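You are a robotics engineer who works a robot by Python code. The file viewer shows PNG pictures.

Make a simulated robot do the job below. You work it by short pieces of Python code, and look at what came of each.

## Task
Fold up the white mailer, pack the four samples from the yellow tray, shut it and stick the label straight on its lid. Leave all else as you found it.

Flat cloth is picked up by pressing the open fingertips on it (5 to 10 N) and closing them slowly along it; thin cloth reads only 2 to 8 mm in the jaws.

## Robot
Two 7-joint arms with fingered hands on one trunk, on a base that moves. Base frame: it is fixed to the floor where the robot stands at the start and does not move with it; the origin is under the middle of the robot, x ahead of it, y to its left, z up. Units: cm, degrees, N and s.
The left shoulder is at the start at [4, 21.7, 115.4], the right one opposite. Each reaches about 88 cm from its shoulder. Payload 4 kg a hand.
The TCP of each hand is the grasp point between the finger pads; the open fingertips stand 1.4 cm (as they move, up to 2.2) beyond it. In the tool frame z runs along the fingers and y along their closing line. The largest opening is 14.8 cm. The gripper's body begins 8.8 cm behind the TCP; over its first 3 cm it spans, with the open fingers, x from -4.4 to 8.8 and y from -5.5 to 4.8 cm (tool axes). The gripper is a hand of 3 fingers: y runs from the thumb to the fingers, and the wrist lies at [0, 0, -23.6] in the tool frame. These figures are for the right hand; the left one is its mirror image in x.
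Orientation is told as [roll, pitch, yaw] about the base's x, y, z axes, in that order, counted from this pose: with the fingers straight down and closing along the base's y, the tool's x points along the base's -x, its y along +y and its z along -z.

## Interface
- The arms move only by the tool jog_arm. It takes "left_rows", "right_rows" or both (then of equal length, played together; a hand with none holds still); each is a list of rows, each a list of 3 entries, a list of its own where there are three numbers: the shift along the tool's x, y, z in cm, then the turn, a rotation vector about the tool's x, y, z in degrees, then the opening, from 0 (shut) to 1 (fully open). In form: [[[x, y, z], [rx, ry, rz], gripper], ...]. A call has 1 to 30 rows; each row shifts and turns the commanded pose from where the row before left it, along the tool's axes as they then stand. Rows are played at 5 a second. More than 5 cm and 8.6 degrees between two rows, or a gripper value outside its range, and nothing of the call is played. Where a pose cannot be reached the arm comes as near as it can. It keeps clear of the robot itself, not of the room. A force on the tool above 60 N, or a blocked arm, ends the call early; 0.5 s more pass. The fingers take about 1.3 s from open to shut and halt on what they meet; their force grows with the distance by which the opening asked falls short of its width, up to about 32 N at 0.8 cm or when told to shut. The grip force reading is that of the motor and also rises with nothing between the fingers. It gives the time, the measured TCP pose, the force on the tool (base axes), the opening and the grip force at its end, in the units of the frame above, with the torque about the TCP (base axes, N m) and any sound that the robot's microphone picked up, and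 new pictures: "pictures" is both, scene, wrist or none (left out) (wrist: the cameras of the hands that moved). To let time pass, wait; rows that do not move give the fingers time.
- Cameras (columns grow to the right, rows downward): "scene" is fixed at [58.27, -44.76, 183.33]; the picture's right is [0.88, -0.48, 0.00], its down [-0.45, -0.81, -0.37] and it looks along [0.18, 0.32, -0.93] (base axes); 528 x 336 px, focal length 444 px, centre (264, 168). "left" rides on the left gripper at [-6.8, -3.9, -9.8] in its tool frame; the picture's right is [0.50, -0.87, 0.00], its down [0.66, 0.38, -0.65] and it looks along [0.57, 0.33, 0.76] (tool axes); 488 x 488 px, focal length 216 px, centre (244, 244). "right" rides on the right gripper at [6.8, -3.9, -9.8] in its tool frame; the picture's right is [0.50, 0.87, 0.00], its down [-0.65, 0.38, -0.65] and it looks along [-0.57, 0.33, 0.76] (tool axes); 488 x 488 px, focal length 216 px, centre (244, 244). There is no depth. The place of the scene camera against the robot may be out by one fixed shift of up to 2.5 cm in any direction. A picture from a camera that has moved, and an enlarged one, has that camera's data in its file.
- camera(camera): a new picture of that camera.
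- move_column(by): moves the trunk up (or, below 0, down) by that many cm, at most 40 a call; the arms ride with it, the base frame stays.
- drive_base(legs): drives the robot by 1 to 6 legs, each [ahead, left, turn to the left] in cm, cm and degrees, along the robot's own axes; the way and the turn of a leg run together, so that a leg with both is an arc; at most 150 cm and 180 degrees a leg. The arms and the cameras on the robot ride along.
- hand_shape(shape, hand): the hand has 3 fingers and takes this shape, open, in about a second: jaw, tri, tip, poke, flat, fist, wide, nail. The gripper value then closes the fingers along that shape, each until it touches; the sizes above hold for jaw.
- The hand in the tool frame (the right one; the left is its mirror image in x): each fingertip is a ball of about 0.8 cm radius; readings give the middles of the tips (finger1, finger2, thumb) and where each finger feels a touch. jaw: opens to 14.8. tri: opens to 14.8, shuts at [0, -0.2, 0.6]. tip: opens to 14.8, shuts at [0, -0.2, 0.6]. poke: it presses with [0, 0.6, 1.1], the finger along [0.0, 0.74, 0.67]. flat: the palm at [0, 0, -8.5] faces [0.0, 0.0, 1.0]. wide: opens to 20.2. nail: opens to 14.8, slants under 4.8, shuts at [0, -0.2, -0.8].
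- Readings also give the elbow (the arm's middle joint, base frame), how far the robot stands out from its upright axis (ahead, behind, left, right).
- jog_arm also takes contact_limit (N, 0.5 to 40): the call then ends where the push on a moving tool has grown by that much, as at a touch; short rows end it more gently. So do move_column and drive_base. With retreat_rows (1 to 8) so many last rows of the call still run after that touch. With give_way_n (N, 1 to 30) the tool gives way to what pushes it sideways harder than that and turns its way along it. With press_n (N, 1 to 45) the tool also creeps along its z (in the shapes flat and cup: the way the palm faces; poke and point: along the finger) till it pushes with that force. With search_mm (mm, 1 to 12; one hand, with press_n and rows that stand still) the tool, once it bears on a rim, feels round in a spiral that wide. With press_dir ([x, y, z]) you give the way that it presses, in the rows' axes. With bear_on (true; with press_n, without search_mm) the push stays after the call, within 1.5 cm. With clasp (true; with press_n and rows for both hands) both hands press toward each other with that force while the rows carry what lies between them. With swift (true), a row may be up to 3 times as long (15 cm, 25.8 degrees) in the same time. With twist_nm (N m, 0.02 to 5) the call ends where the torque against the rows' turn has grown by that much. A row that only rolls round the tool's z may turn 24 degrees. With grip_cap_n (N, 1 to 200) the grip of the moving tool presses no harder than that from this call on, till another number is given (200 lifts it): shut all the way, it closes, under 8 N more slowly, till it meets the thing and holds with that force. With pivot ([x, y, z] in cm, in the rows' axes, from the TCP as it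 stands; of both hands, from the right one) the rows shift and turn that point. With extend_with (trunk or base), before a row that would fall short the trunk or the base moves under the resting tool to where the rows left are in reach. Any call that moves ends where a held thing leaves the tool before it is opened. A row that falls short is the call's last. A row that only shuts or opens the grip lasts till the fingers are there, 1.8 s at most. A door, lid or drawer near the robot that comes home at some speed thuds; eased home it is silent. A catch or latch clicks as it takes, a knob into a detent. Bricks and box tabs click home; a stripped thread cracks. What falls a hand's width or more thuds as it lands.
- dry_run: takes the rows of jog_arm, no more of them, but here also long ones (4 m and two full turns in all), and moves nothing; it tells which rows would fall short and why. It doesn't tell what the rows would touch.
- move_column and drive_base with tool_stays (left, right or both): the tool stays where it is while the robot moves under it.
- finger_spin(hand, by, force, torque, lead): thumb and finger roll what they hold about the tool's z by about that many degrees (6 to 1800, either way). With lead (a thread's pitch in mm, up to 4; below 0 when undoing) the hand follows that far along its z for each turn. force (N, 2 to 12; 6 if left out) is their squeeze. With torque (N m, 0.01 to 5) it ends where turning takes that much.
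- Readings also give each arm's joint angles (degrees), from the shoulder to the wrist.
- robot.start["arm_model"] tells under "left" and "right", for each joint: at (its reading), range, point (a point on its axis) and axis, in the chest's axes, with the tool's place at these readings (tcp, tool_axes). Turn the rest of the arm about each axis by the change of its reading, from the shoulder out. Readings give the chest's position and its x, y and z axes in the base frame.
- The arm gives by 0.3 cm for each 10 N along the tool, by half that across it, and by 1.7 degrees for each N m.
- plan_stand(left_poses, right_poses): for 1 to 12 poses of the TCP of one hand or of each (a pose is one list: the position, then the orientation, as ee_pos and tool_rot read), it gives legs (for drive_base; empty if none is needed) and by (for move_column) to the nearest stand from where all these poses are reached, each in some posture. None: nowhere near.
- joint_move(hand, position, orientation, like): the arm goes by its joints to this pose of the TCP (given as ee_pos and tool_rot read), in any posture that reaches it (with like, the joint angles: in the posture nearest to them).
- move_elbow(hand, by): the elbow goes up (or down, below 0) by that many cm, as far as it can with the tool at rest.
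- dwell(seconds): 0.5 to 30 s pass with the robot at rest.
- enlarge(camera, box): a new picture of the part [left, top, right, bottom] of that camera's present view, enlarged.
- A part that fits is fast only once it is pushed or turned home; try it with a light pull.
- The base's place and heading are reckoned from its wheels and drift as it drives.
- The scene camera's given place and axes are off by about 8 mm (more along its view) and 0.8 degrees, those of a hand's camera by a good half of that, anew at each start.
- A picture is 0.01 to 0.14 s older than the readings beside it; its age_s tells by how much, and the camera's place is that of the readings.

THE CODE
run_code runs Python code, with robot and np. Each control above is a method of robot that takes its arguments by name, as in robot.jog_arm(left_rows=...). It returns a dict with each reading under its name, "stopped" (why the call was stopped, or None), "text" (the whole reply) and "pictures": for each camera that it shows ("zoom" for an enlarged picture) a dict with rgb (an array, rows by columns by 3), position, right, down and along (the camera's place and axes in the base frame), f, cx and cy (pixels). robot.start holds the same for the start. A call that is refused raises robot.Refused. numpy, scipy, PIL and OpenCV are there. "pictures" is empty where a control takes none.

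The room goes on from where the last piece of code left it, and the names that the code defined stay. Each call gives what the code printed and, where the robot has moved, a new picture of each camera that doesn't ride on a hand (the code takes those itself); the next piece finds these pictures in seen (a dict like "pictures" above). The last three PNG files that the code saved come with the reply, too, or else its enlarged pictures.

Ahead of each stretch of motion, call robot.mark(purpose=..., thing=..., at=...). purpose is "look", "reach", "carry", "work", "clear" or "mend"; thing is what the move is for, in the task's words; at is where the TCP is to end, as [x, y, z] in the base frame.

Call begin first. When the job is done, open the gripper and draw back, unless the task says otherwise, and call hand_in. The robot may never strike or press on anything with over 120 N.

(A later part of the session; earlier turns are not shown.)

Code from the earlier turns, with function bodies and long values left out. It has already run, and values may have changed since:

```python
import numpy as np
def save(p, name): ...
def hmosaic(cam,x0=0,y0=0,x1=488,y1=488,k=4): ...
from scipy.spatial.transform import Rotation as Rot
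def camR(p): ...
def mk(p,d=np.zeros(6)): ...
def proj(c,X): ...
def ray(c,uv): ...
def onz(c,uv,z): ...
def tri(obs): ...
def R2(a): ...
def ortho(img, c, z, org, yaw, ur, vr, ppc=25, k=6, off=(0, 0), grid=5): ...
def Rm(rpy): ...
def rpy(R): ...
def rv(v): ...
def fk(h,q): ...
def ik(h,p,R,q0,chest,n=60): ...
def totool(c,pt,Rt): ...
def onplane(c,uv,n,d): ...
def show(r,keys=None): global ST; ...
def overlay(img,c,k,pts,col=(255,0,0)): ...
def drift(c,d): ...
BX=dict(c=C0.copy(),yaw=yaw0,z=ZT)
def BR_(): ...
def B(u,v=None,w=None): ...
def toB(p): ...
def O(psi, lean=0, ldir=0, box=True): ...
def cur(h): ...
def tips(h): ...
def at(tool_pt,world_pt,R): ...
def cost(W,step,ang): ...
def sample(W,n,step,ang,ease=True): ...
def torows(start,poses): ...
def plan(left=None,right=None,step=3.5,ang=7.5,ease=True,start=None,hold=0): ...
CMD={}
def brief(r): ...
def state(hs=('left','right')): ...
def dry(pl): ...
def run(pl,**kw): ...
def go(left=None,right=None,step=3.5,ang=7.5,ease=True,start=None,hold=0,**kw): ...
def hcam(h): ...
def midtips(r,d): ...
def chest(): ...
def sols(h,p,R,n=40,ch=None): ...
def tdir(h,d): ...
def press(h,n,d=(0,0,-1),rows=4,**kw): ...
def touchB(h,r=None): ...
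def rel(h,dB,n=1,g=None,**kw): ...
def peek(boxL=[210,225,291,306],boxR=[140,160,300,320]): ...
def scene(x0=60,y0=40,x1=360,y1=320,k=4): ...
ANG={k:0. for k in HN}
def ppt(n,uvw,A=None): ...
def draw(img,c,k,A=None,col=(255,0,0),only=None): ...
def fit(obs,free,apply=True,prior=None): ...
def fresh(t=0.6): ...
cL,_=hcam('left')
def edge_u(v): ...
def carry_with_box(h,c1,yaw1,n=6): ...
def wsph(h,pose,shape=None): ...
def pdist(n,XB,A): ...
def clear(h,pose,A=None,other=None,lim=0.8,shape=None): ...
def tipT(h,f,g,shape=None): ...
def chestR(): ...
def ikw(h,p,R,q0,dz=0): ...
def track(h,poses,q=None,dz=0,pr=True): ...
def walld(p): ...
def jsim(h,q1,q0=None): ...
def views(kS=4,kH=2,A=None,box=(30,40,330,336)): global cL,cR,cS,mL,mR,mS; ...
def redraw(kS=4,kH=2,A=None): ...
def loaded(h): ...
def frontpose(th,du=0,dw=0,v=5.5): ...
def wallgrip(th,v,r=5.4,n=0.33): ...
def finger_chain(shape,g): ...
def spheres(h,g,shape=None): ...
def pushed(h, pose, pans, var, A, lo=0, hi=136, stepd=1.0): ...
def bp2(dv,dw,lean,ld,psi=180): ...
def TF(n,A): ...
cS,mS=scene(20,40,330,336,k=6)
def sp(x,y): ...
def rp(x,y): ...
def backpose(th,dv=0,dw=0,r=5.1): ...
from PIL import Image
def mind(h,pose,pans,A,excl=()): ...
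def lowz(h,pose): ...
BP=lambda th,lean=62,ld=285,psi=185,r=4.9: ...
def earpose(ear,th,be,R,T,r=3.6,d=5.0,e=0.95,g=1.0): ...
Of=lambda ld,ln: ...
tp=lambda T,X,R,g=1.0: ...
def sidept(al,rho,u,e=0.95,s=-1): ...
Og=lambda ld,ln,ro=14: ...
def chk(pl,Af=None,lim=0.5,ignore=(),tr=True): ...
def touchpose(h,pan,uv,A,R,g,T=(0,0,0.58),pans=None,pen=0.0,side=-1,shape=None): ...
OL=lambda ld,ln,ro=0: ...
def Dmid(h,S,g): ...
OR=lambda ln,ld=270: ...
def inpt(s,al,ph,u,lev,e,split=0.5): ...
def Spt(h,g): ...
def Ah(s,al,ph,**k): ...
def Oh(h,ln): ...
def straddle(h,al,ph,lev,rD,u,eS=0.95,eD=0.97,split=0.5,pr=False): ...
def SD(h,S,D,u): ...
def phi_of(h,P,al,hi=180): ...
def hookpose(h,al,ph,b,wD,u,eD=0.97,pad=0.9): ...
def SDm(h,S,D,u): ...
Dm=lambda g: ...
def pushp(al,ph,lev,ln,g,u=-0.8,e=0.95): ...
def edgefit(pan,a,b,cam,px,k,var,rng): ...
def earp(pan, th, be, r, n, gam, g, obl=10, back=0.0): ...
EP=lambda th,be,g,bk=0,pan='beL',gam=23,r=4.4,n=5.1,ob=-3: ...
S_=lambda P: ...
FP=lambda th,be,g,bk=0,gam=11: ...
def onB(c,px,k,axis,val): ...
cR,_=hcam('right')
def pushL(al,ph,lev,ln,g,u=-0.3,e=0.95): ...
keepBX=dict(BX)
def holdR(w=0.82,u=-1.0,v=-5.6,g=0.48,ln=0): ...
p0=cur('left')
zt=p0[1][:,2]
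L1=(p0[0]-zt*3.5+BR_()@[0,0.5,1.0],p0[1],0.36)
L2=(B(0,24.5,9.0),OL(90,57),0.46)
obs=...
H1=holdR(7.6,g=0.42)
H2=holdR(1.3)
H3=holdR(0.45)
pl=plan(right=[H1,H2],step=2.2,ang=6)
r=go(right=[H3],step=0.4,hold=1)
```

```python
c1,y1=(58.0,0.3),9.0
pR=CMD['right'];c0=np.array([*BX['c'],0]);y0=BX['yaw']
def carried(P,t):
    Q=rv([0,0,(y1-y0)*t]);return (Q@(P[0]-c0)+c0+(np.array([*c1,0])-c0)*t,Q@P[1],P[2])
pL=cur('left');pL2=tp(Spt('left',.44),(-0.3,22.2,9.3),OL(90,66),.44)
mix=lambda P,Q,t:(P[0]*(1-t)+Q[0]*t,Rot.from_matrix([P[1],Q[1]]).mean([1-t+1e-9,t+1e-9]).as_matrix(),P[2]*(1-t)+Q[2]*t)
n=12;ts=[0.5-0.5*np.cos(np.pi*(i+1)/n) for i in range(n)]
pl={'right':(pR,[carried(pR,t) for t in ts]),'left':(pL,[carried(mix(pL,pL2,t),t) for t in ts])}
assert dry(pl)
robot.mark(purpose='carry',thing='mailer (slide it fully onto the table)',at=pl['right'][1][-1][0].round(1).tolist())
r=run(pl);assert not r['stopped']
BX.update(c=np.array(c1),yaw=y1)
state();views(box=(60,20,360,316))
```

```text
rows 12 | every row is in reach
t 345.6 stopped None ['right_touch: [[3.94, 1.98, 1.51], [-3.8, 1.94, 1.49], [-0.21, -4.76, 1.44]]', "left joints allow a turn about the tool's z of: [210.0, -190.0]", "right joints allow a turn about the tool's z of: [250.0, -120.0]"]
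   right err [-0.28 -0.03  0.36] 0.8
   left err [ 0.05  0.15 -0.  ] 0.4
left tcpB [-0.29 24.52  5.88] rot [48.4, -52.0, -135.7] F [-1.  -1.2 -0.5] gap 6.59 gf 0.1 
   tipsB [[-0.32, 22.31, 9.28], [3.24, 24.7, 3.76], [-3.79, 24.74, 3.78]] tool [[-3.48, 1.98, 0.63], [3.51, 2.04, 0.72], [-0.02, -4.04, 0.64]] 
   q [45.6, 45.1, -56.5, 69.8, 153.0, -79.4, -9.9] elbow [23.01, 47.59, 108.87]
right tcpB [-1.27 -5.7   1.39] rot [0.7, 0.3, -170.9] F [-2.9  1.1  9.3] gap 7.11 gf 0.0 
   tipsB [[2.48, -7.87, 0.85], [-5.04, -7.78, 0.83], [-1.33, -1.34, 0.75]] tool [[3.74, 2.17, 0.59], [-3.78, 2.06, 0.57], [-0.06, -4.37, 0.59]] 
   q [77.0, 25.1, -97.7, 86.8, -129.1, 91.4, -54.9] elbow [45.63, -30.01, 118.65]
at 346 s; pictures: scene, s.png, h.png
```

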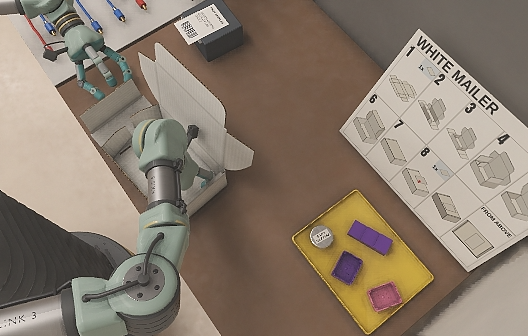

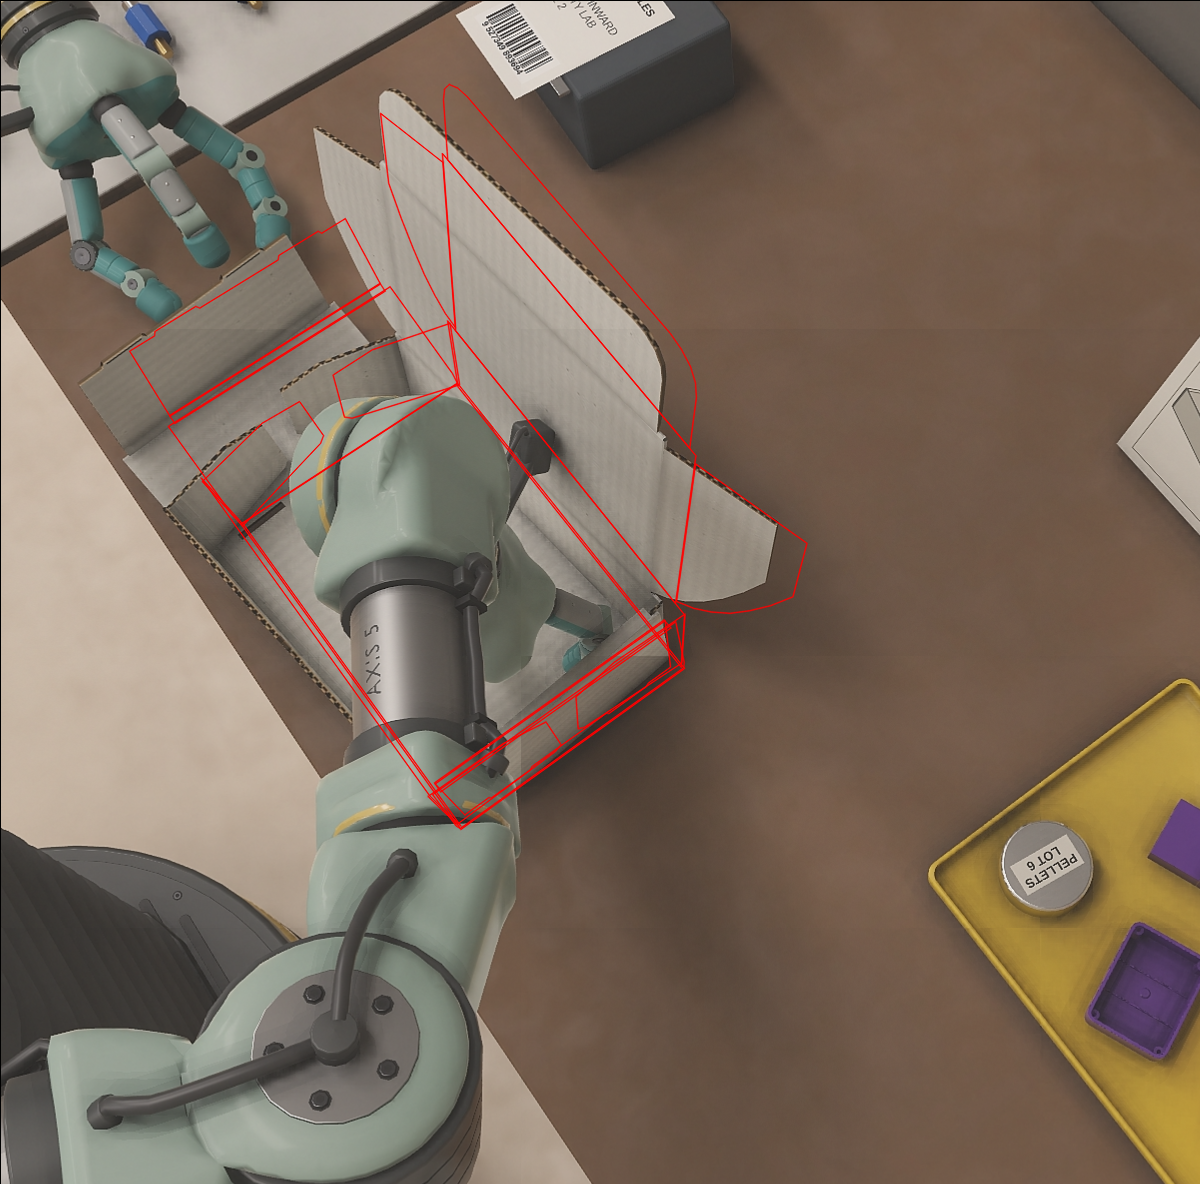

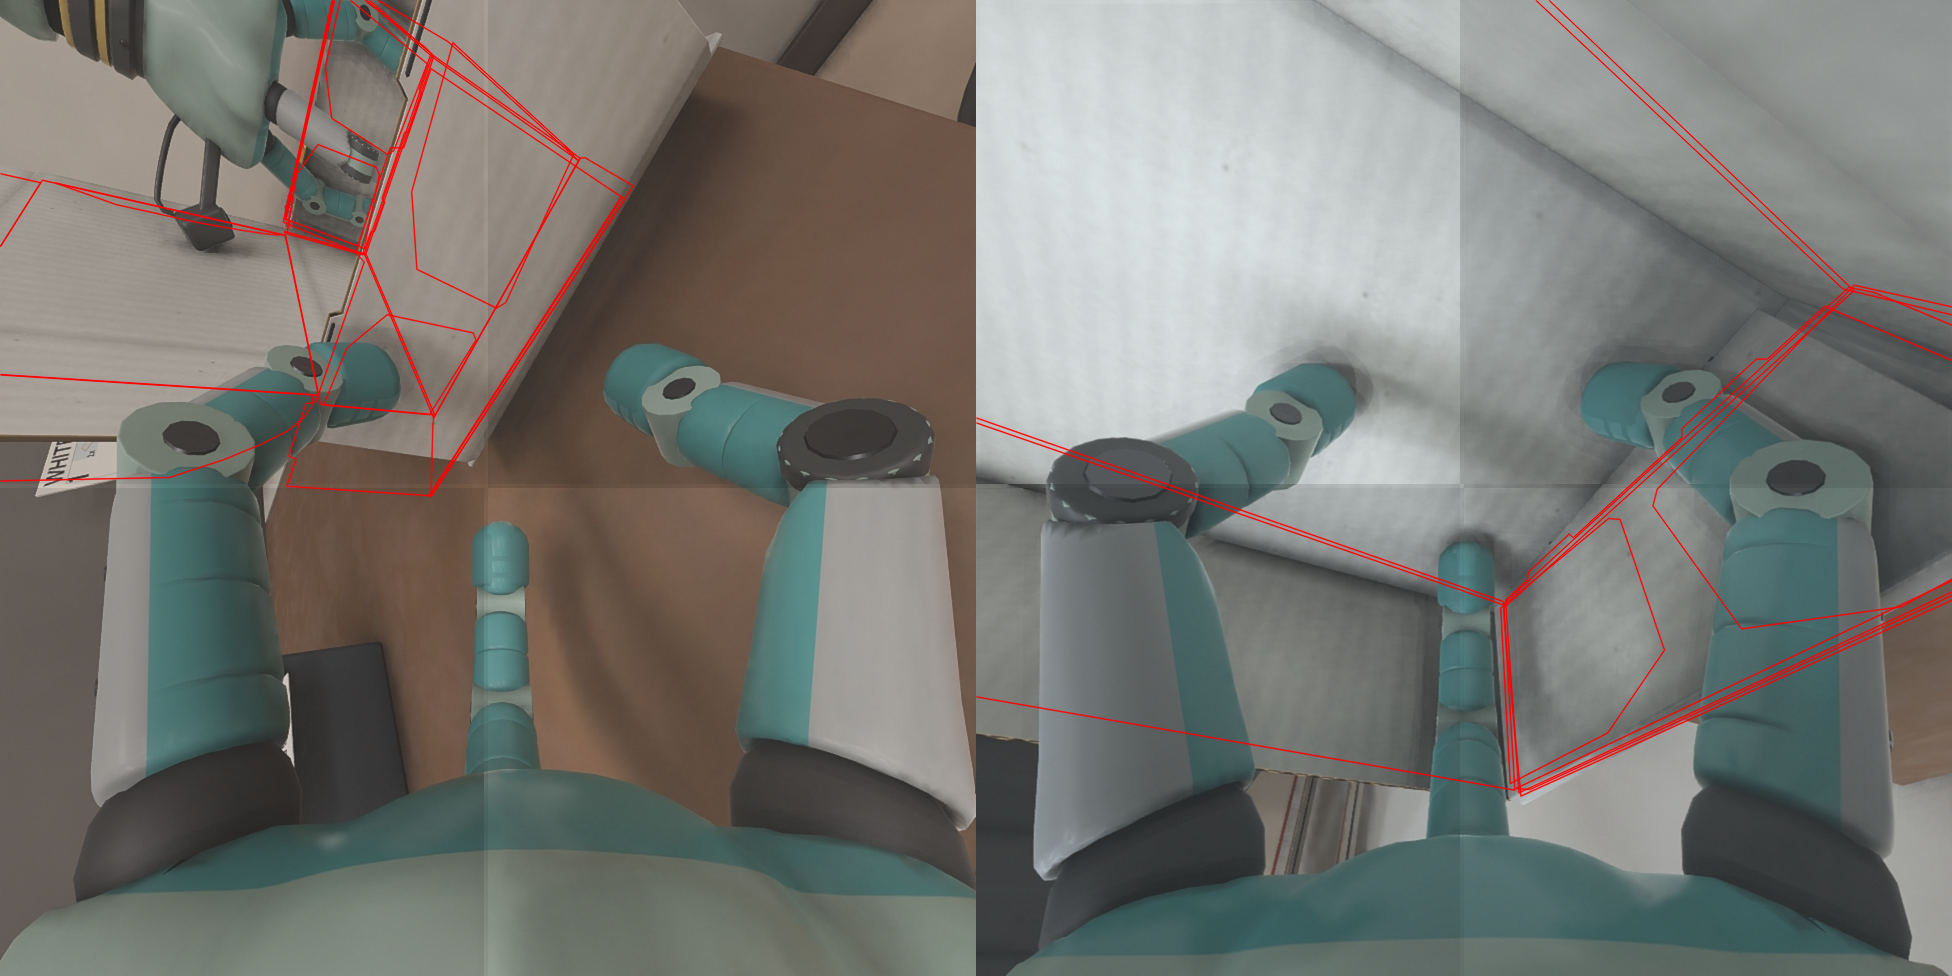

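```python
obs=[('back',(14.64,-11.5),cS,(662,602),4),('lid',(29.57,-10.67),cS,(665,435),4),('wingL',(26.73,16.8),cS,(315,128),4),('front',(-14.64,11.5),cS,(165,510),4),('back',(14.64,11.5),cS,(396,336),4),
('outL',(7.75,18.87),cS,(333,302),4),('outL',(-7.75,18.87),cS,(123,459),4),('inL',(7.03,26.33),cS,(286,236),4),('inL',(-7.03,26.33),cS,(80,384),4),('wingR',(26.73,-16.8),cS,(777,524),4),
('base',(7.55,-11.35),cR,(1785-976,298),2),('outL',(-7.75,18.87),cL,(718,36),2),('outL',(7.75,18.87),cL,(472,463),2),('inL',(-2.7,26.63),cL,(397,81),2),('inL',(2.7,26.63),cL,(329,316),2)]
fit(obs,['x','y','yaw','outL','topL','inL','front','back','lid'],prior={'topL':(34,5)})
redraw();state()
print('R',clear('right',cur('right'),None,cur('left'),lim=1.0))
fl=[(21,66,5.6,68,.44,1.5),(21,66,5.6,68,.45,.95),(32,80,5.4,70,.55,.95),(42,88,5.3,70,.58,.95)]
WL=[pushL(al,ph,lev,ln,g,u=-0.3,e=e) for al,ph,lev,ln,g,e in fl];q=None
for P,(al,ph,*_) in zip(WL,fl):
    print(al,ph,'S',toB(P[0]+P[1]@Spt('left',P[2])).round(1),'D',toB(P[0]+P[1]@Dmid('left','f1',P[2])).round(1),'|',clear('left',P,Ah(1,al,ph),cur('right'),lim=0.9));q=track('left',[P],q)
seqL=[(55,88,5.3,5.0,1.0),(70,90,5.2,4.4,.95),(83,95,4.9,3.8,.95),(87,112,4.6,3.3,.95),(88,130,4.7,3.0,.95),(89,146,4.9,2.5,.95),(90,160,5.5,1.5,.95)]
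for al,ph,lev,rD,eD in seqL:
    P=straddle('left',al,ph,lev,rD,-0.3,eS=0.9,eD=eD,pr=True)
    print(al,ph,'|',clear('left',P,Ah(1,al,ph,feL=90,beL=90),cur('right'),lim=0.5));q=track('left',[P],q)
```

```text
{'x': np.float64(56.06), 'y': np.float64(0.48), 'yaw': np.float64(14.21), 'outL': np.float64(20.52), 'topL': np.float64(38.56), 'inL': np.float64(28.82), 'front': np.float64(89.75), 'back': np.float64(81.45), 'lid': np.float64(-1.54)} res cm [0.18 0.28 0.02 0.18 0.2  0.26 0.4  0.33 0.46 0.28 0.25 0.45 0.3  0.34
 0.03]
left tcpB [ 3.78 23.79  5.88] rot [48.4, -52.0, -135.7] F [-1.1 -1.1 -0.5] gap 6.59 gf 0.1 
   tipsB [[3.54, 21.59, 9.28], [7.31, 23.65, 3.76], [0.31, 24.33, 3.78]] tool [[-3.48, 1.98, 0.63], [3.51, 2.04, 0.72], [-0.02, -4.04, 0.64]] 
   q [45.6, 45.1, -56.5, 69.8, 153.0, -79.4, -9.9] elbow [23.01, 47.59, 108.87]
right tcpB [ 0.06 -6.21  1.39] rot [0.7, 0.3, -170.9] F [-2.8  1.3  9.3] gap 7.11 gf 0.0 
   tipsB [[3.59, -8.71, 0.85], [-3.89, -7.93, 0.83], [0.39, -1.86, 0.75]] tool [[3.74, 2.17, 0.59], [-3.78, 2.06, 0.57], [-0.06, -4.37, 0.59]] 
   q [77.0, 25.1, -97.7, 86.8, -129.1, 91.4, -54.9] elbow [45.63, -30.01, 118.65]
R th2~base -0.1i, cam~lid -0.1i, f10~beR 0.8i, f10~outR 1.0i, f10~topR 0.7i, f10~inR 0.4o, th2~table 0.1
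21 66 S [-0.3 20.5  7.9] D [-0.3 22.7  2.3] | f12~inL 0.5o
[ 36  50 -54  83 148 -64 -12] err 0.0 elbow [ 19  50 107] wall 114
21 66 S [-0.3 19.9  7.9] D [-0.3 22.2  2.2] | f12~inL -0.1o
[ 36  49 -54  84 148 -64 -12] err 0.0 elbow [ 19  49 107] wall 114
32 80 S [-0.3 17.   9.1] D [-0.3 19.5  2.3] | f12~inL -0.1o
[ 36  47 -55  84 146 -61 -12] err 0.0 elbow [ 20  48 106] wall 112
42 88 S [-0.3 14.8  9.5] D [-0.3 17.4  2.4] | f12~inL -0.1o
[ 37  45 -56  86 143 -58 -10] err 0.0 elbow [ 21  48 106] wall 112
S [-0.3 12.5  9.9] D [-0.3 15.4  3.4] lean 66 g 0.53 55 88 | f22~outL -0.0o, f12~inL -0.1o
[ 42  45 -61  90 136 -53  -2] err 0.0 elbow [ 22  48 107] wall 111
S [-0.3  9.9  9.6] D [-0.3 14.1  3.7] lean 54 g 0.54 70 90 | f22~outL -0.1o, f12~inL -0.1o
[ 53  45 -73  96 119 -50  18] err 0.0 elbow [ 25  48 111] wall 111
S [-0.3  7.9  8.5] D [-0.3 13.1  3.6] lean 44 g 0.54 83 95 | f22~outL -0.1o, f12~inL -0.1o
[ 63  41 -82  99 108 -53  36] err 0.0 elbow [ 29  47 113] wall 109
S [-0.3  7.5  7. ] D [-0.3 12.8  3.1] lean 36 g 0.48 87 112 | th2~feL 0.3o, f22~beL 0.3o, f22~outL -0.1o, f12~inL -0.2o
[ 67  38 -87  99 103 -58  47] err 0.0 elbow [ 31  45 115] wall 108
S [-0.3  7.6  5.5] D [-0.3 12.8  2.9] lean 27 g 0.41 88 130 | th2~feL 0.2o, f22~beL 0.2o, f22~outL -0.1o, f12~inL -0.2o
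[ 72  35 -91  98 101 -65  56] err 0.0 elbow [ 33  43 117] wall 106
S [-0.3  8.1  4.2] D [-0.3 12.7  2.4] lean 22 g 0.34 89 146 | th2~feL 0.2o, f22~beL 0.2o, f22~outL -0.1o, f12~inL -0.2o
[ 74  32 -94  97 101 -69  61] err 0.0 elbow [ 35  42 117] wall 104
S [-0.3  8.6  2.9] D [-0.3 12.6  1.4] lean 20 g 0.28 90 160 | th2~feL 0.1o, f22~beL 0.1o, f22~outL -0.1o, f12~inL -0.2o
[ 74  30 -95  96 100 -70  62] err 0.0 elbow [ 35  41 117] wall 103
at 346 s; pictures: s.png, h.png
```

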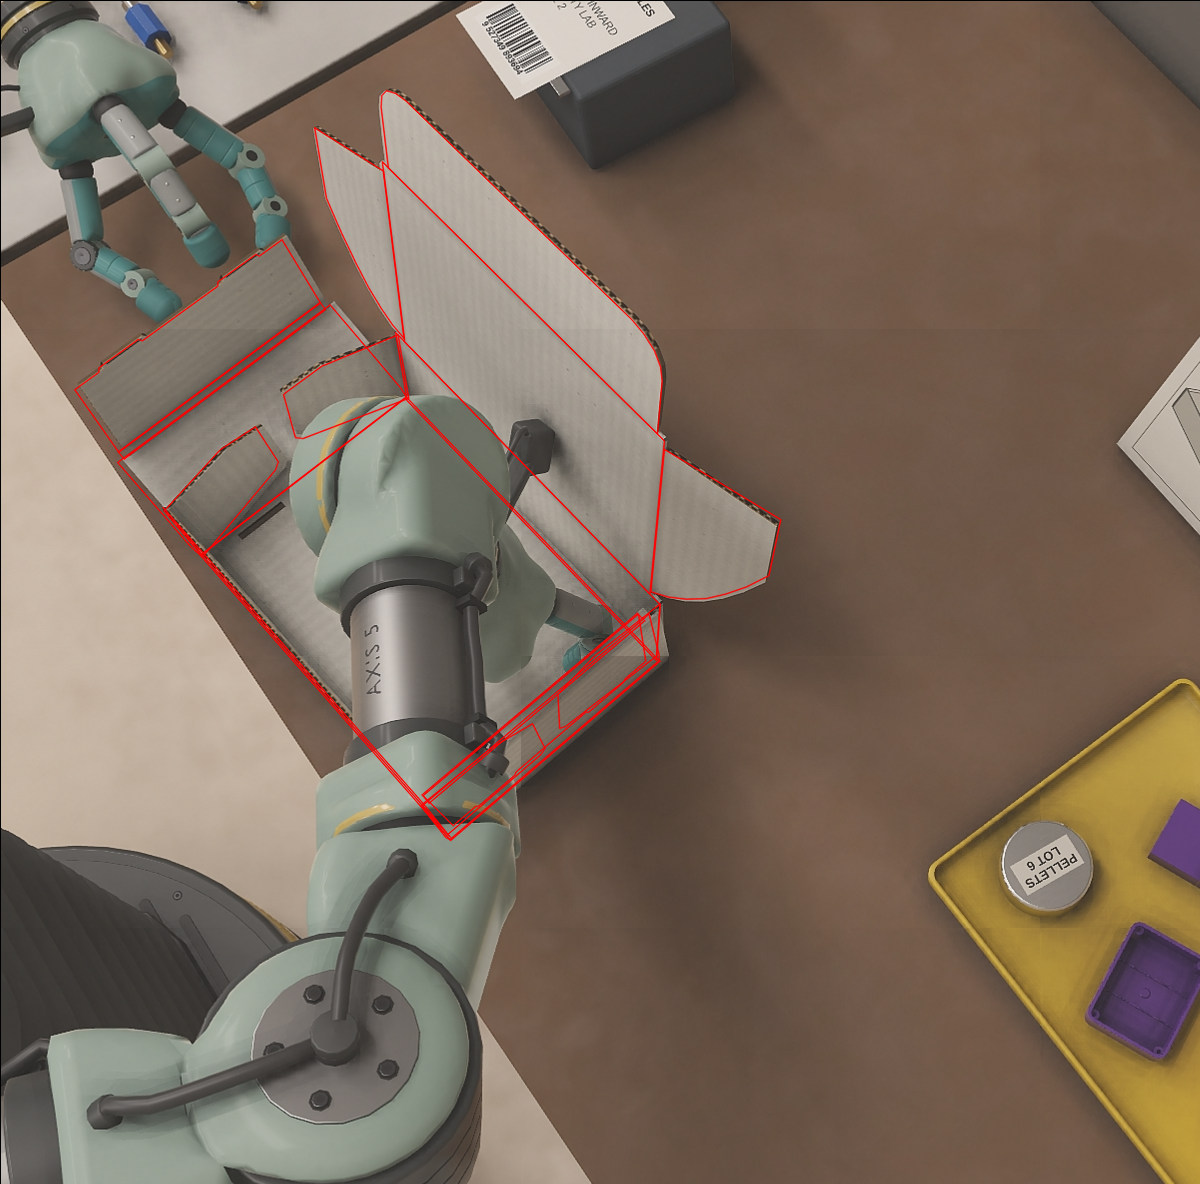

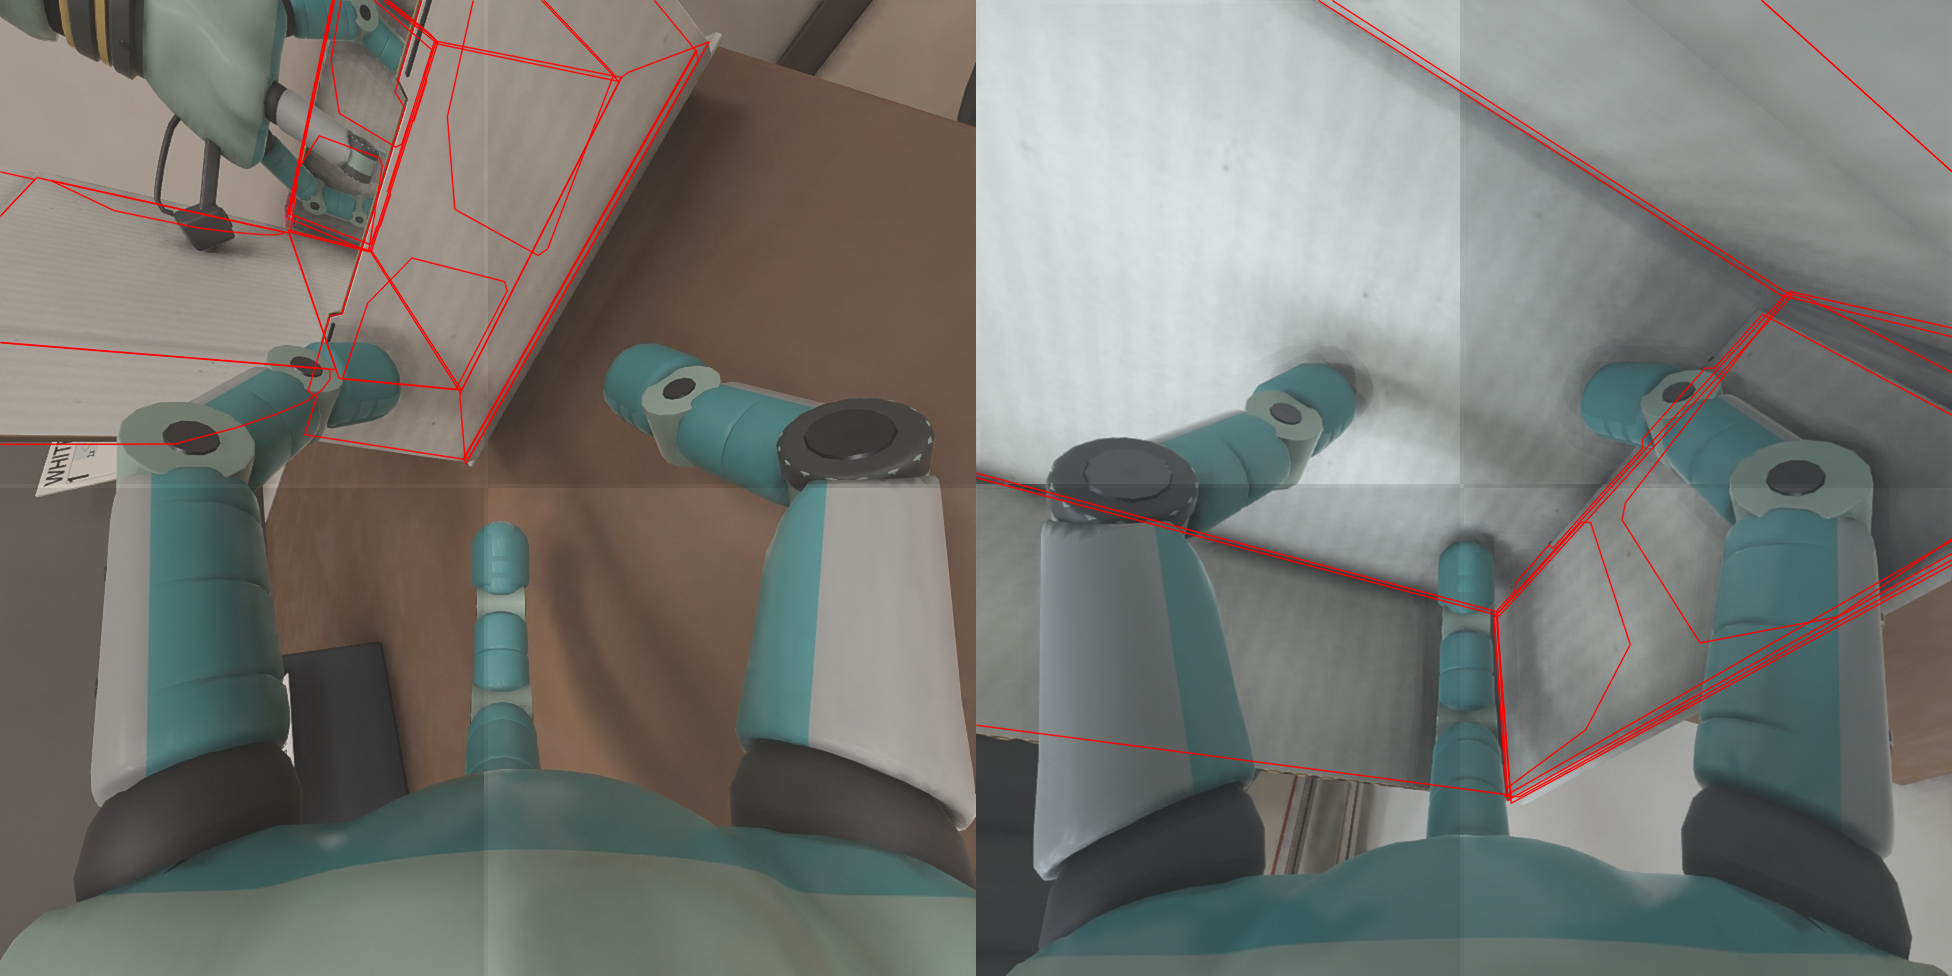

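```python
W=WL+[straddle('left',55,88,5.3,5.0,-0.3,eS=0.9,eD=1.0)]
pR=CMD['right'];PR2=(pR[0]+BR_()@[-0.15,0,-0.95],pR[1],pR[2])
robot.mark(purpose='work',thing='left side wall of the mailer (roll the inner wall over)',at=W[-1][0].round(1).tolist())
r=go(left=W[:1],right=[PR2],start={'right':pR},step=1.8,ang=5);assert not r['stopped']
state()
r=go(left=W[1:],start={'left':CMD['left']},step=1.1,ang=4,hold=2)
state();ANG.update(Ah(1,55,88,feL=80,beL=80));views(box=(60,20,360,316))
```

```text
rows 5 | every row is in reach
t 348.1 stopped None ['right_touch: [[4.05, 2.09, 1.42], [-3.8, 2.03, 1.53], [-0.14, -4.71, 1.5]]', "left joints allow a turn about the tool's z of: [220.0, -200.0]", "right joints allow a turn about the tool's z of: [250.0, -120.0]"]
   left err [-0.07 -0.07  0.1 ] 0.3
   right err [-0.1  -0.04  1.31] 0.3
left tcpB [-0.37 22.46  4.48] rot [51.0, -53.5, -133.0] F [-0.2  1.4 -0.4] gap 6.6 gf 0.1 
   tipsB [[-0.4, 20.38, 7.96], [3.15, 22.53, 2.34], [-3.88, 22.63, 2.39]] tool [[-3.48, 1.98, 0.63], [3.51, 2.04, 0.72], [-0.02, -4.04, 0.64]] 
   q [33.6, 47.9, -48.8, 82.8, 145.2, -67.7, -9.3] elbow [18.11, 48.72, 106.11]
right tcpB [ 0.09 -6.18  1.39] rot [0.2, 0.2, -170.9] F [-1.7 -2.2 28. ] gap 7.04 gf 0.0 
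   tipsB [[3.62, -8.8, 0.81], [-3.76, -7.94, 0.83], [0.48, -1.9, 0.83]] tool [[3.75, 2.3, 0.61], [-3.68, 2.1, 0.56], [0.01, -4.3, 0.55]] 
   q [76.8, 24.9, -97.5, 86.0, -128.6, 91.0, -55.5] elbow [45.91, -29.83, 118.74]
rows 11 | every row is in reach
t 351.0 stopped None ['left_mean force: [-4.13, 13.45, -8.0]', 'left_touch: [[-4.54, 2.3, 1.48], [3.6, 1.97, 0.48], [-0.41, -4.71, 0.56]]', 'right_mean force: [1.99, -8.95, 32.85]', 'right_touch: [-, [-4.23, 1.97, 1.49], [0.03, -4.24, 1.39]]', "left joints allow a turn about the tool's z of: [200.0, -200.0]"]
   left err [ 0.04  0.54 -0.59] 1.6
left tcpB [-0.26 15.49  5.23] rot [46.9, -51.3, -130.5] F [-0.5 14.5 -8.1] gap 7.99 gf 7.4 
   tipsB [[-0.31, 12.78, 9.43], [3.27, 16.11, 2.7], [-4.4, 16.14, 2.84]] tool [[-4.28, 2.49, 0.66], [4.0, 1.73, 0.47], [-0.01, -4.81, 0.49]] 
   q [38.7, 43.3, -54.6, 89.2, 131.9, -58.9, 1.2] elbow [21.21, 46.76, 105.89]
right tcpB [ 0.33 -6.5   1.69] rot [-0.6, 0.1, -170.6] F [ -0.1 -12.1  33.4] gap 6.83 gf 0.0 
   tipsB [[3.87, -8.88, 1.0], [-3.79, -8.55, 1.11], [0.61, -2.62, 1.27]] tool [[3.73, 2.09, 0.68], [-3.93, 2.4, 0.55], [-0.04, -3.88, 0.47]] 
   q [76.7, 25.8, -96.9, 86.0, -127.8, 90.6, -56.8] elbow [45.79, -30.55, 118.65]
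at 351 s; pictures: scene, s.png, h.png
```

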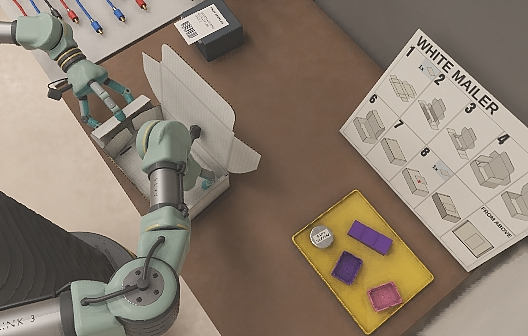

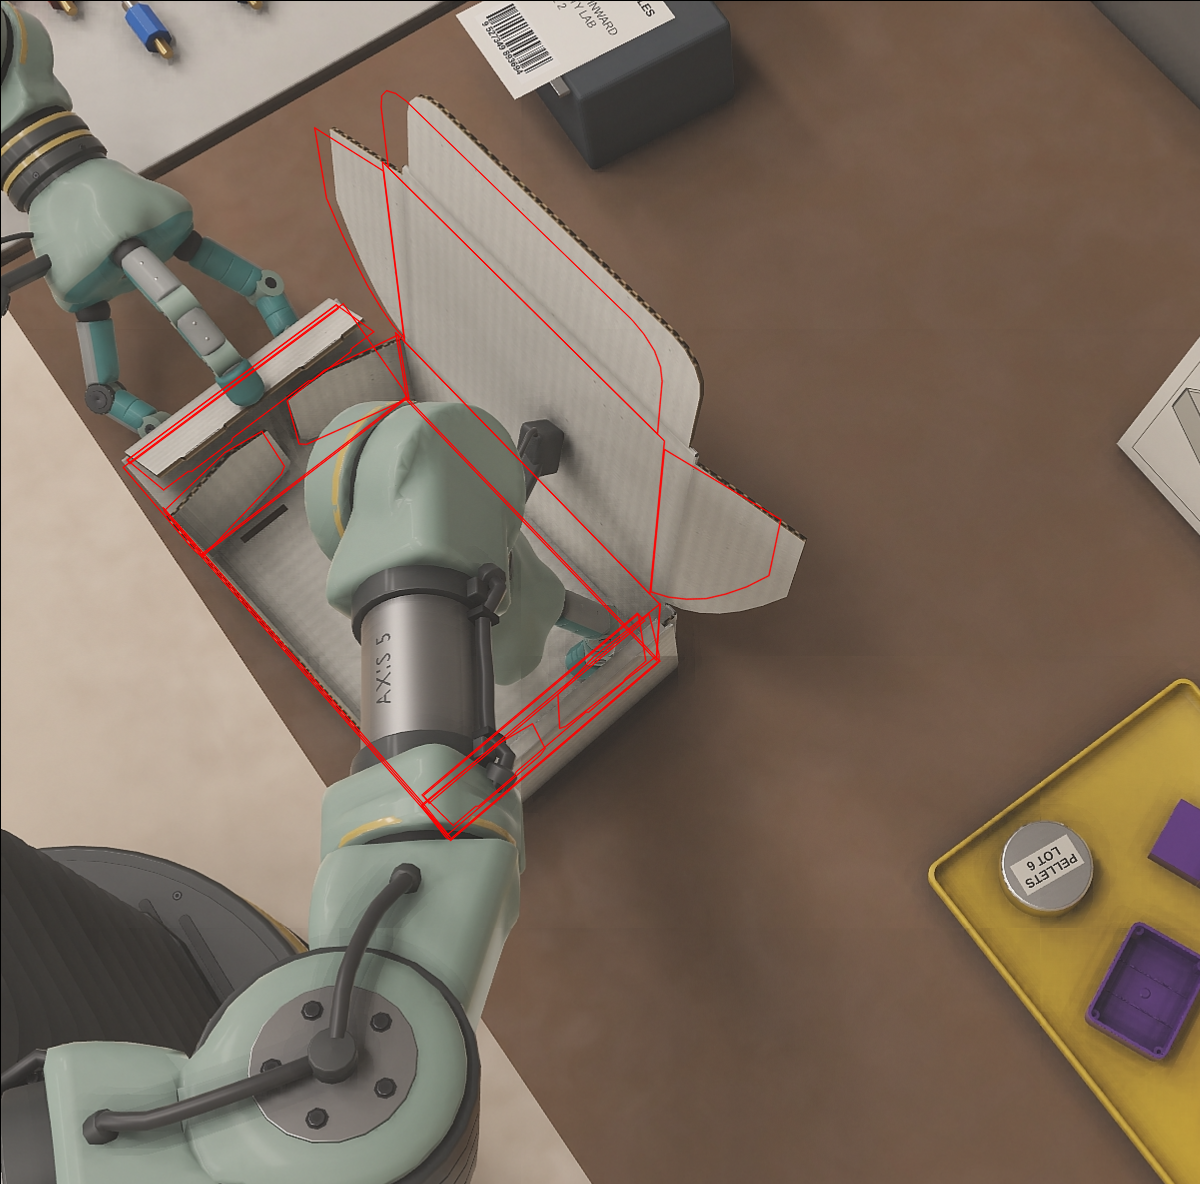

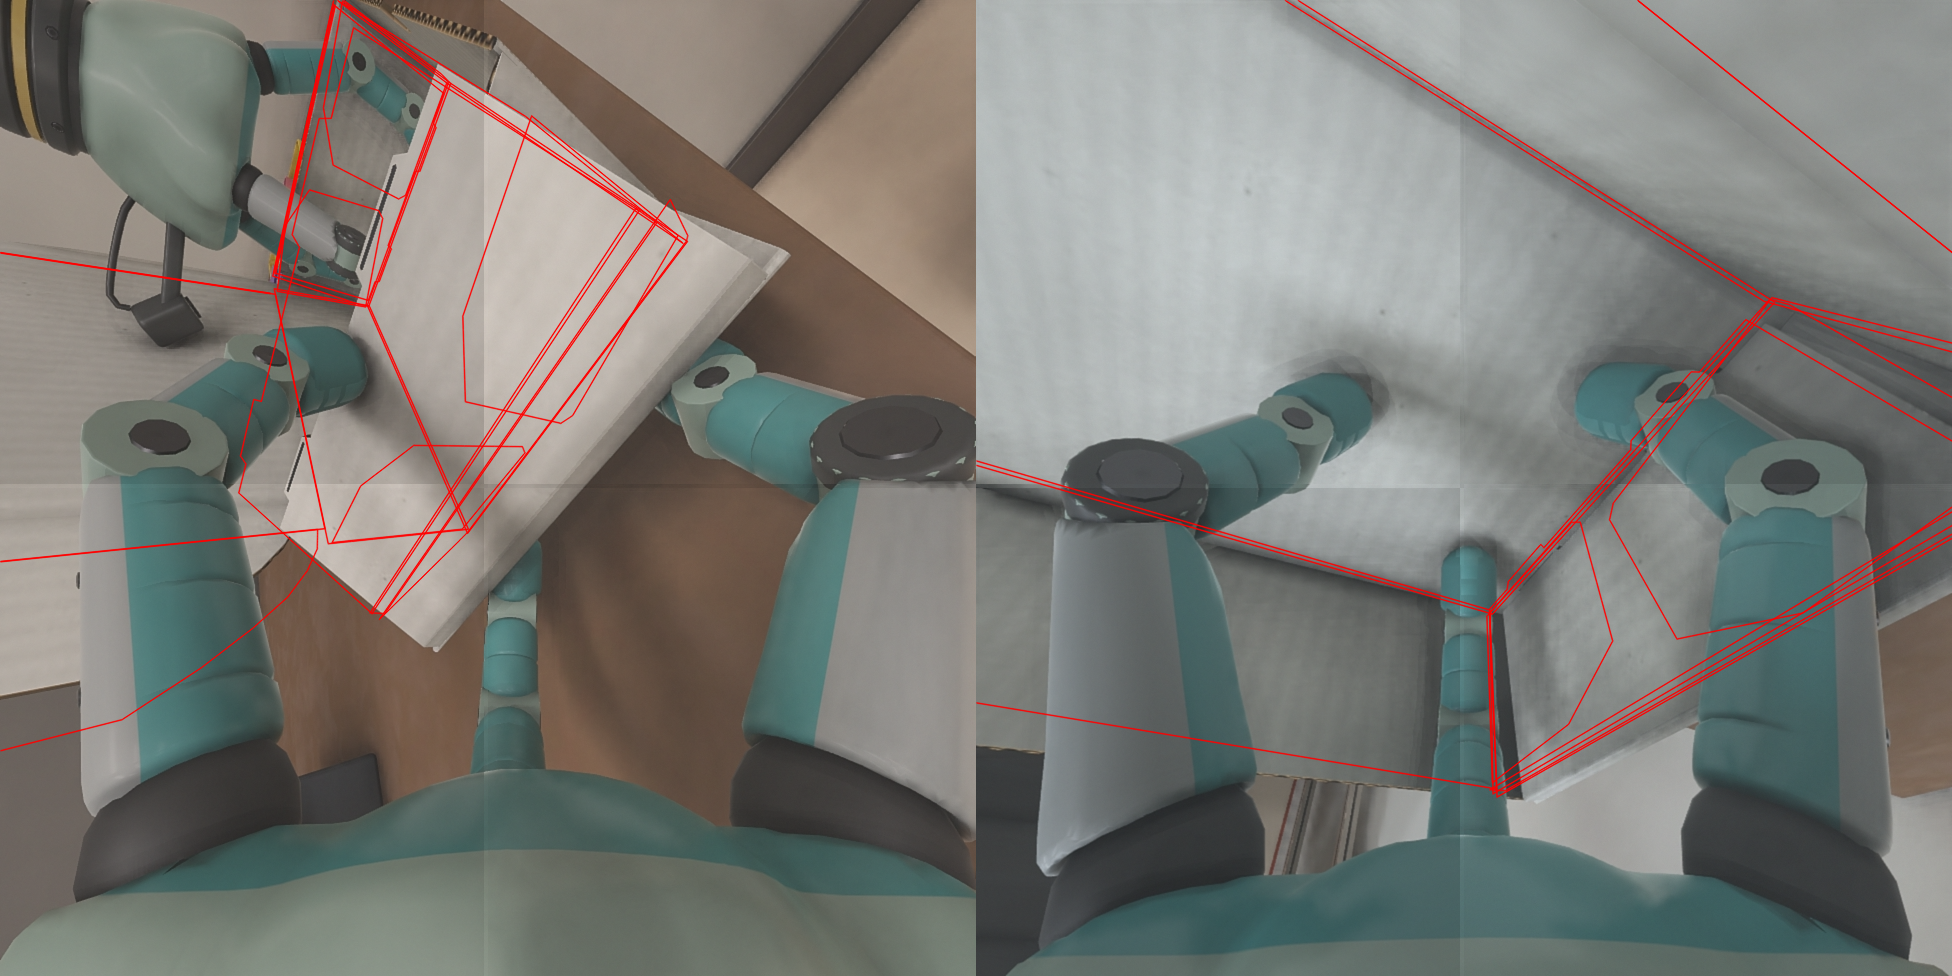

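```python
c2,m2=scene(85,85,175,170,k=14);Image.fromarray(m2).save('a.png')
obs=[('back',(14.64,-11.5),cS,(678,614),4),('lid',(29.57,-10.67),cS,(697,450),4),('wingL',(26.73,16.8),cS,(331,129),4),('front',(-14.64,11.5),cS,(168,514),4),('back',(14.64,11.5),cS,(402,339),4),
('outL',(7.75,18.87),cS,(333,298),4),('outL',(-7.75,18.87),cS,(125,453),4),('inL',(7.03,26.33),cS,(362,318),4),('inL',(-7.03,26.33),cS,(156,474),4),('wingR',(26.73,-16.8),cS,(805,540),4),
('outL',(-7.75,18.87),cL,(786,251),2),('outL',(7.75,18.87),cL,(437,650),2),('inL',(-7.03,26.33),cL,(437,64),2),('inL',(7.03,26.33),cL,(281,531),2),('front',(-14.64,11.5),cL,(500,41),2),('base',(-5.5,11.1),cS,(243,540),4)]
ANG.update(Ah(1,42,95));ANG['roll']=1
fit(obs,['x','y','yaw','outL','topL','inL','front','back','lid','roll','dz'],prior={'topL':(50,5),'dz':(0.3,0.2)})
Image.fromarray(draw(m2,c2,14)).save('b.png')
```

```text
{'x': np.float64(56.27), 'y': np.float64(-0.16), 'yaw': np.float64(14.63), 'outL': np.float64(26.11), 'topL': np.float64(59.27), 'inL': np.float64(51.2), 'front': np.float64(85.03), 'back': np.float64(81.21), 'lid': np.float64(-3.08), 'roll': np.float64(2.43), 'dz': np.float64(0.36)} res cm [0.25 0.27 0.02 0.61 0.22 0.21 0.79 0.35 0.37 0.28 0.56 0.37 0.53 0.13
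 0.37 0.28]
at 351 s; pictures: a.png, b.png
```

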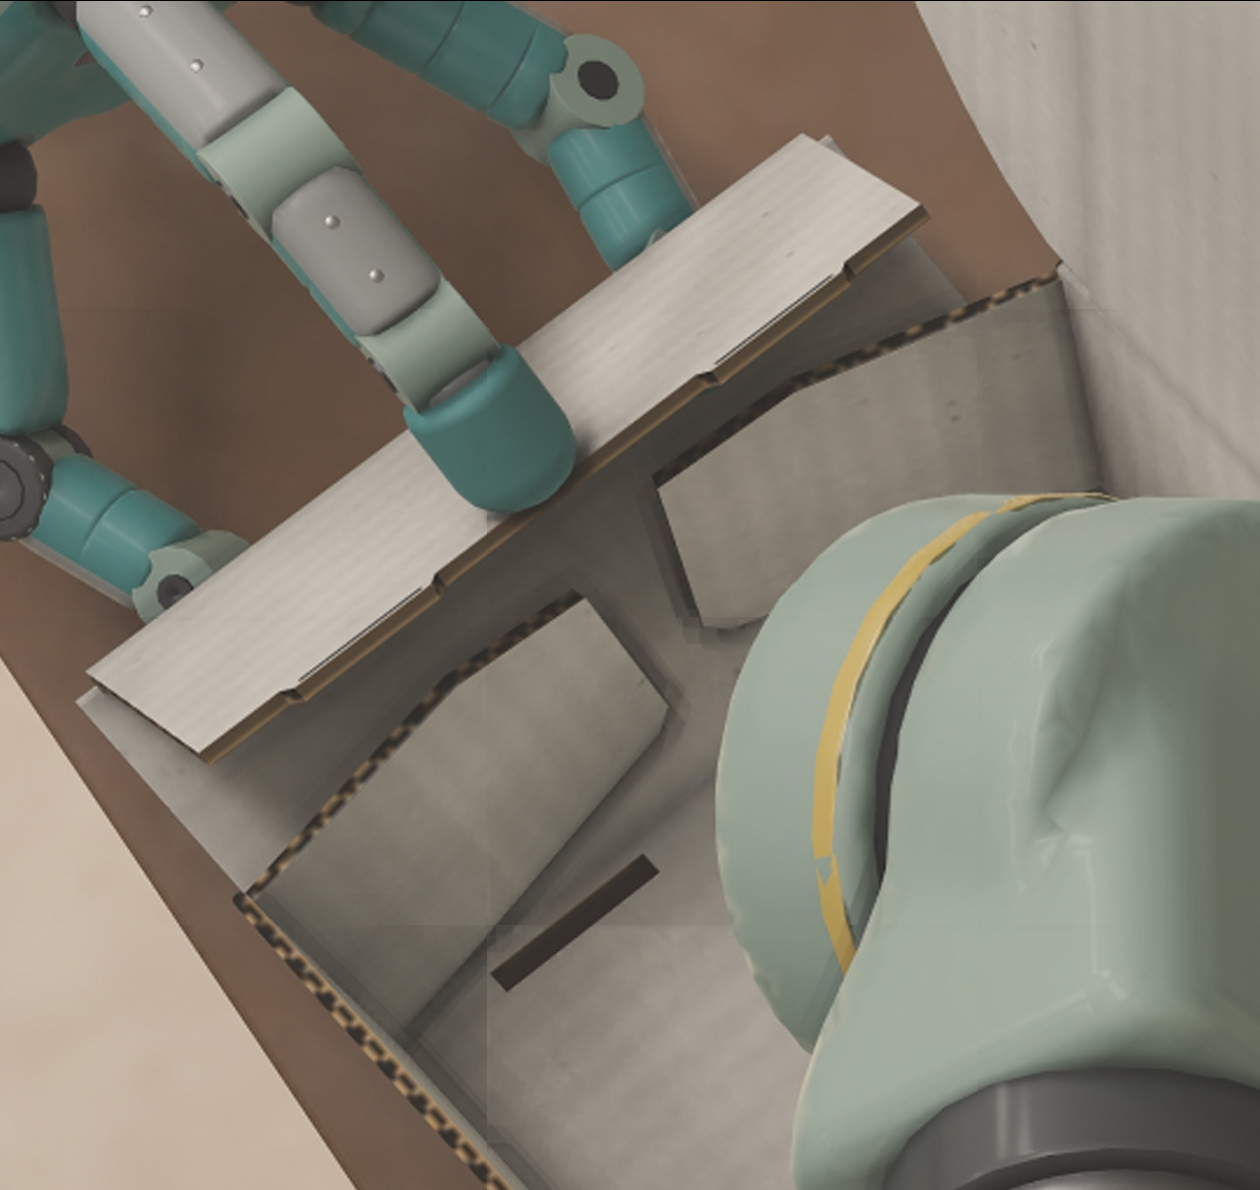

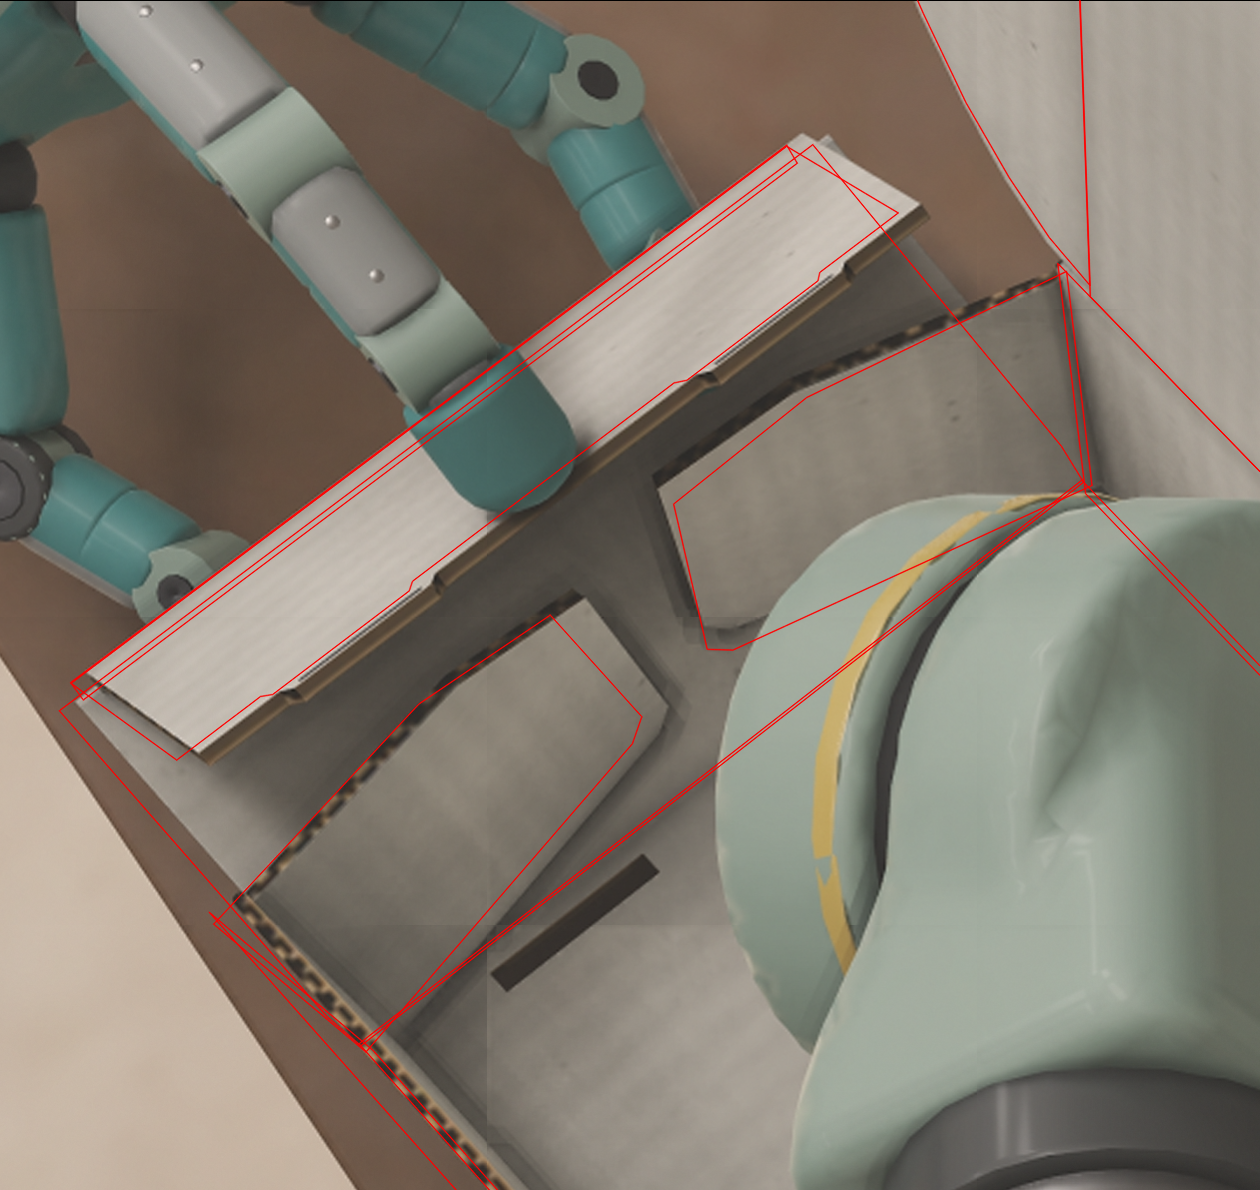

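```python
ANG.update(roll=0,dz=0,front=87,back=81.5);BX.update(c=np.array([56.3,0.0]))
W=[straddle('left',33,113,5.8,5.5,-0.2,eS=0.9,eD=0.95,pr=True),straddle('left',38,119,5.4,5.3,-0.2,eS=0.85,eD=0.95,pr=True)]
for P,(al,ph) in zip(W,[(33,113),(38,119)]):print(clear('left',P,Ah(1,al,ph),cur('right'),lim=0.6))
robot.mark(purpose='work',thing='left side wall of the mailer (roll the inner wall over)',at=W[-1][0].round(1).tolist())
r=go(left=W,start={'left':CMD['left']},step=0.5,ang=2.5,hold=2)
state();ANG.update(Ah(1,38,118,feL=86,beL=86));views(box=(60,20,360,316))
```

```text
S [-0.2 13.9  8.1] D [-0.2 16.8  2.1] lean 64 g 0.49 S [-0.2 13.2  7.6] D [-0.2 16.5  2.4] lean 57 g 0.44 f22~outL -0.1o, f22~topL 0.4o, f12~inL -0.1o
f22~outL -0.1o, f22~topL 0.4o, f12~inL -0.2o
rows 10 | every row is in reach
t 353.7 stopped None ['left_mean force: [-0.16, -0.95, -6.17]', 'left_touch: [[-4.33, 2.76, 1.49], [2.44, 1.14, 0.26], [-0.53, -3.73, 0.49]]', 'right_mean force: [0.34, 0.91, 25.39]', 'right_touch: [[4.08, 2.17, 1.56], [-3.92, 1.92, 1.4], [-0.16, -5.5, 1.44]]', "left joints allow a turn about the tool's z of: [200.0, -200.0]"]
   left err [-0.02 -0.27 -0.18] 0.5
left tcpB [-0.22 15.58  4.26] rot [38.2, -46.7, -122.9] F [-0.7 -2.3 -5.7] gap 6.91 gf 14.0 
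   tipsB [[-0.16, 12.39, 8.16], [2.13, 16.42, 2.43], [-3.64, 16.22, 2.24]] tool [[-4.28, 2.58, 0.59], [2.92, 1.02, 0.27], [0.04, -3.98, 0.57]] 
   q [42.8, 43.9, -59.9, 92.5, 121.7, -56.3, 11.2] elbow [22.6, 47.29, 107.47]
right tcpB [ 0.01 -5.55  1.42] rot [0.3, 0.2, -170.9] F [ 2.7  2.6 26.8] gap 8.0 gf 0.1 
   tipsB [[3.6, -8.32, 0.86], [-3.8, -7.53, 0.94], [0.52, -0.45, 0.79]] tool [[3.84, 2.41, 0.59], [-3.6, 2.33, 0.48], [0.02, -5.13, 0.61]] 
   q [76.8, 24.7, -97.5, 86.0, -128.8, 91.1, -55.3] elbow [46.06, -29.89, 118.97]
at 354 s; pictures: scene, s.png, h.png
```

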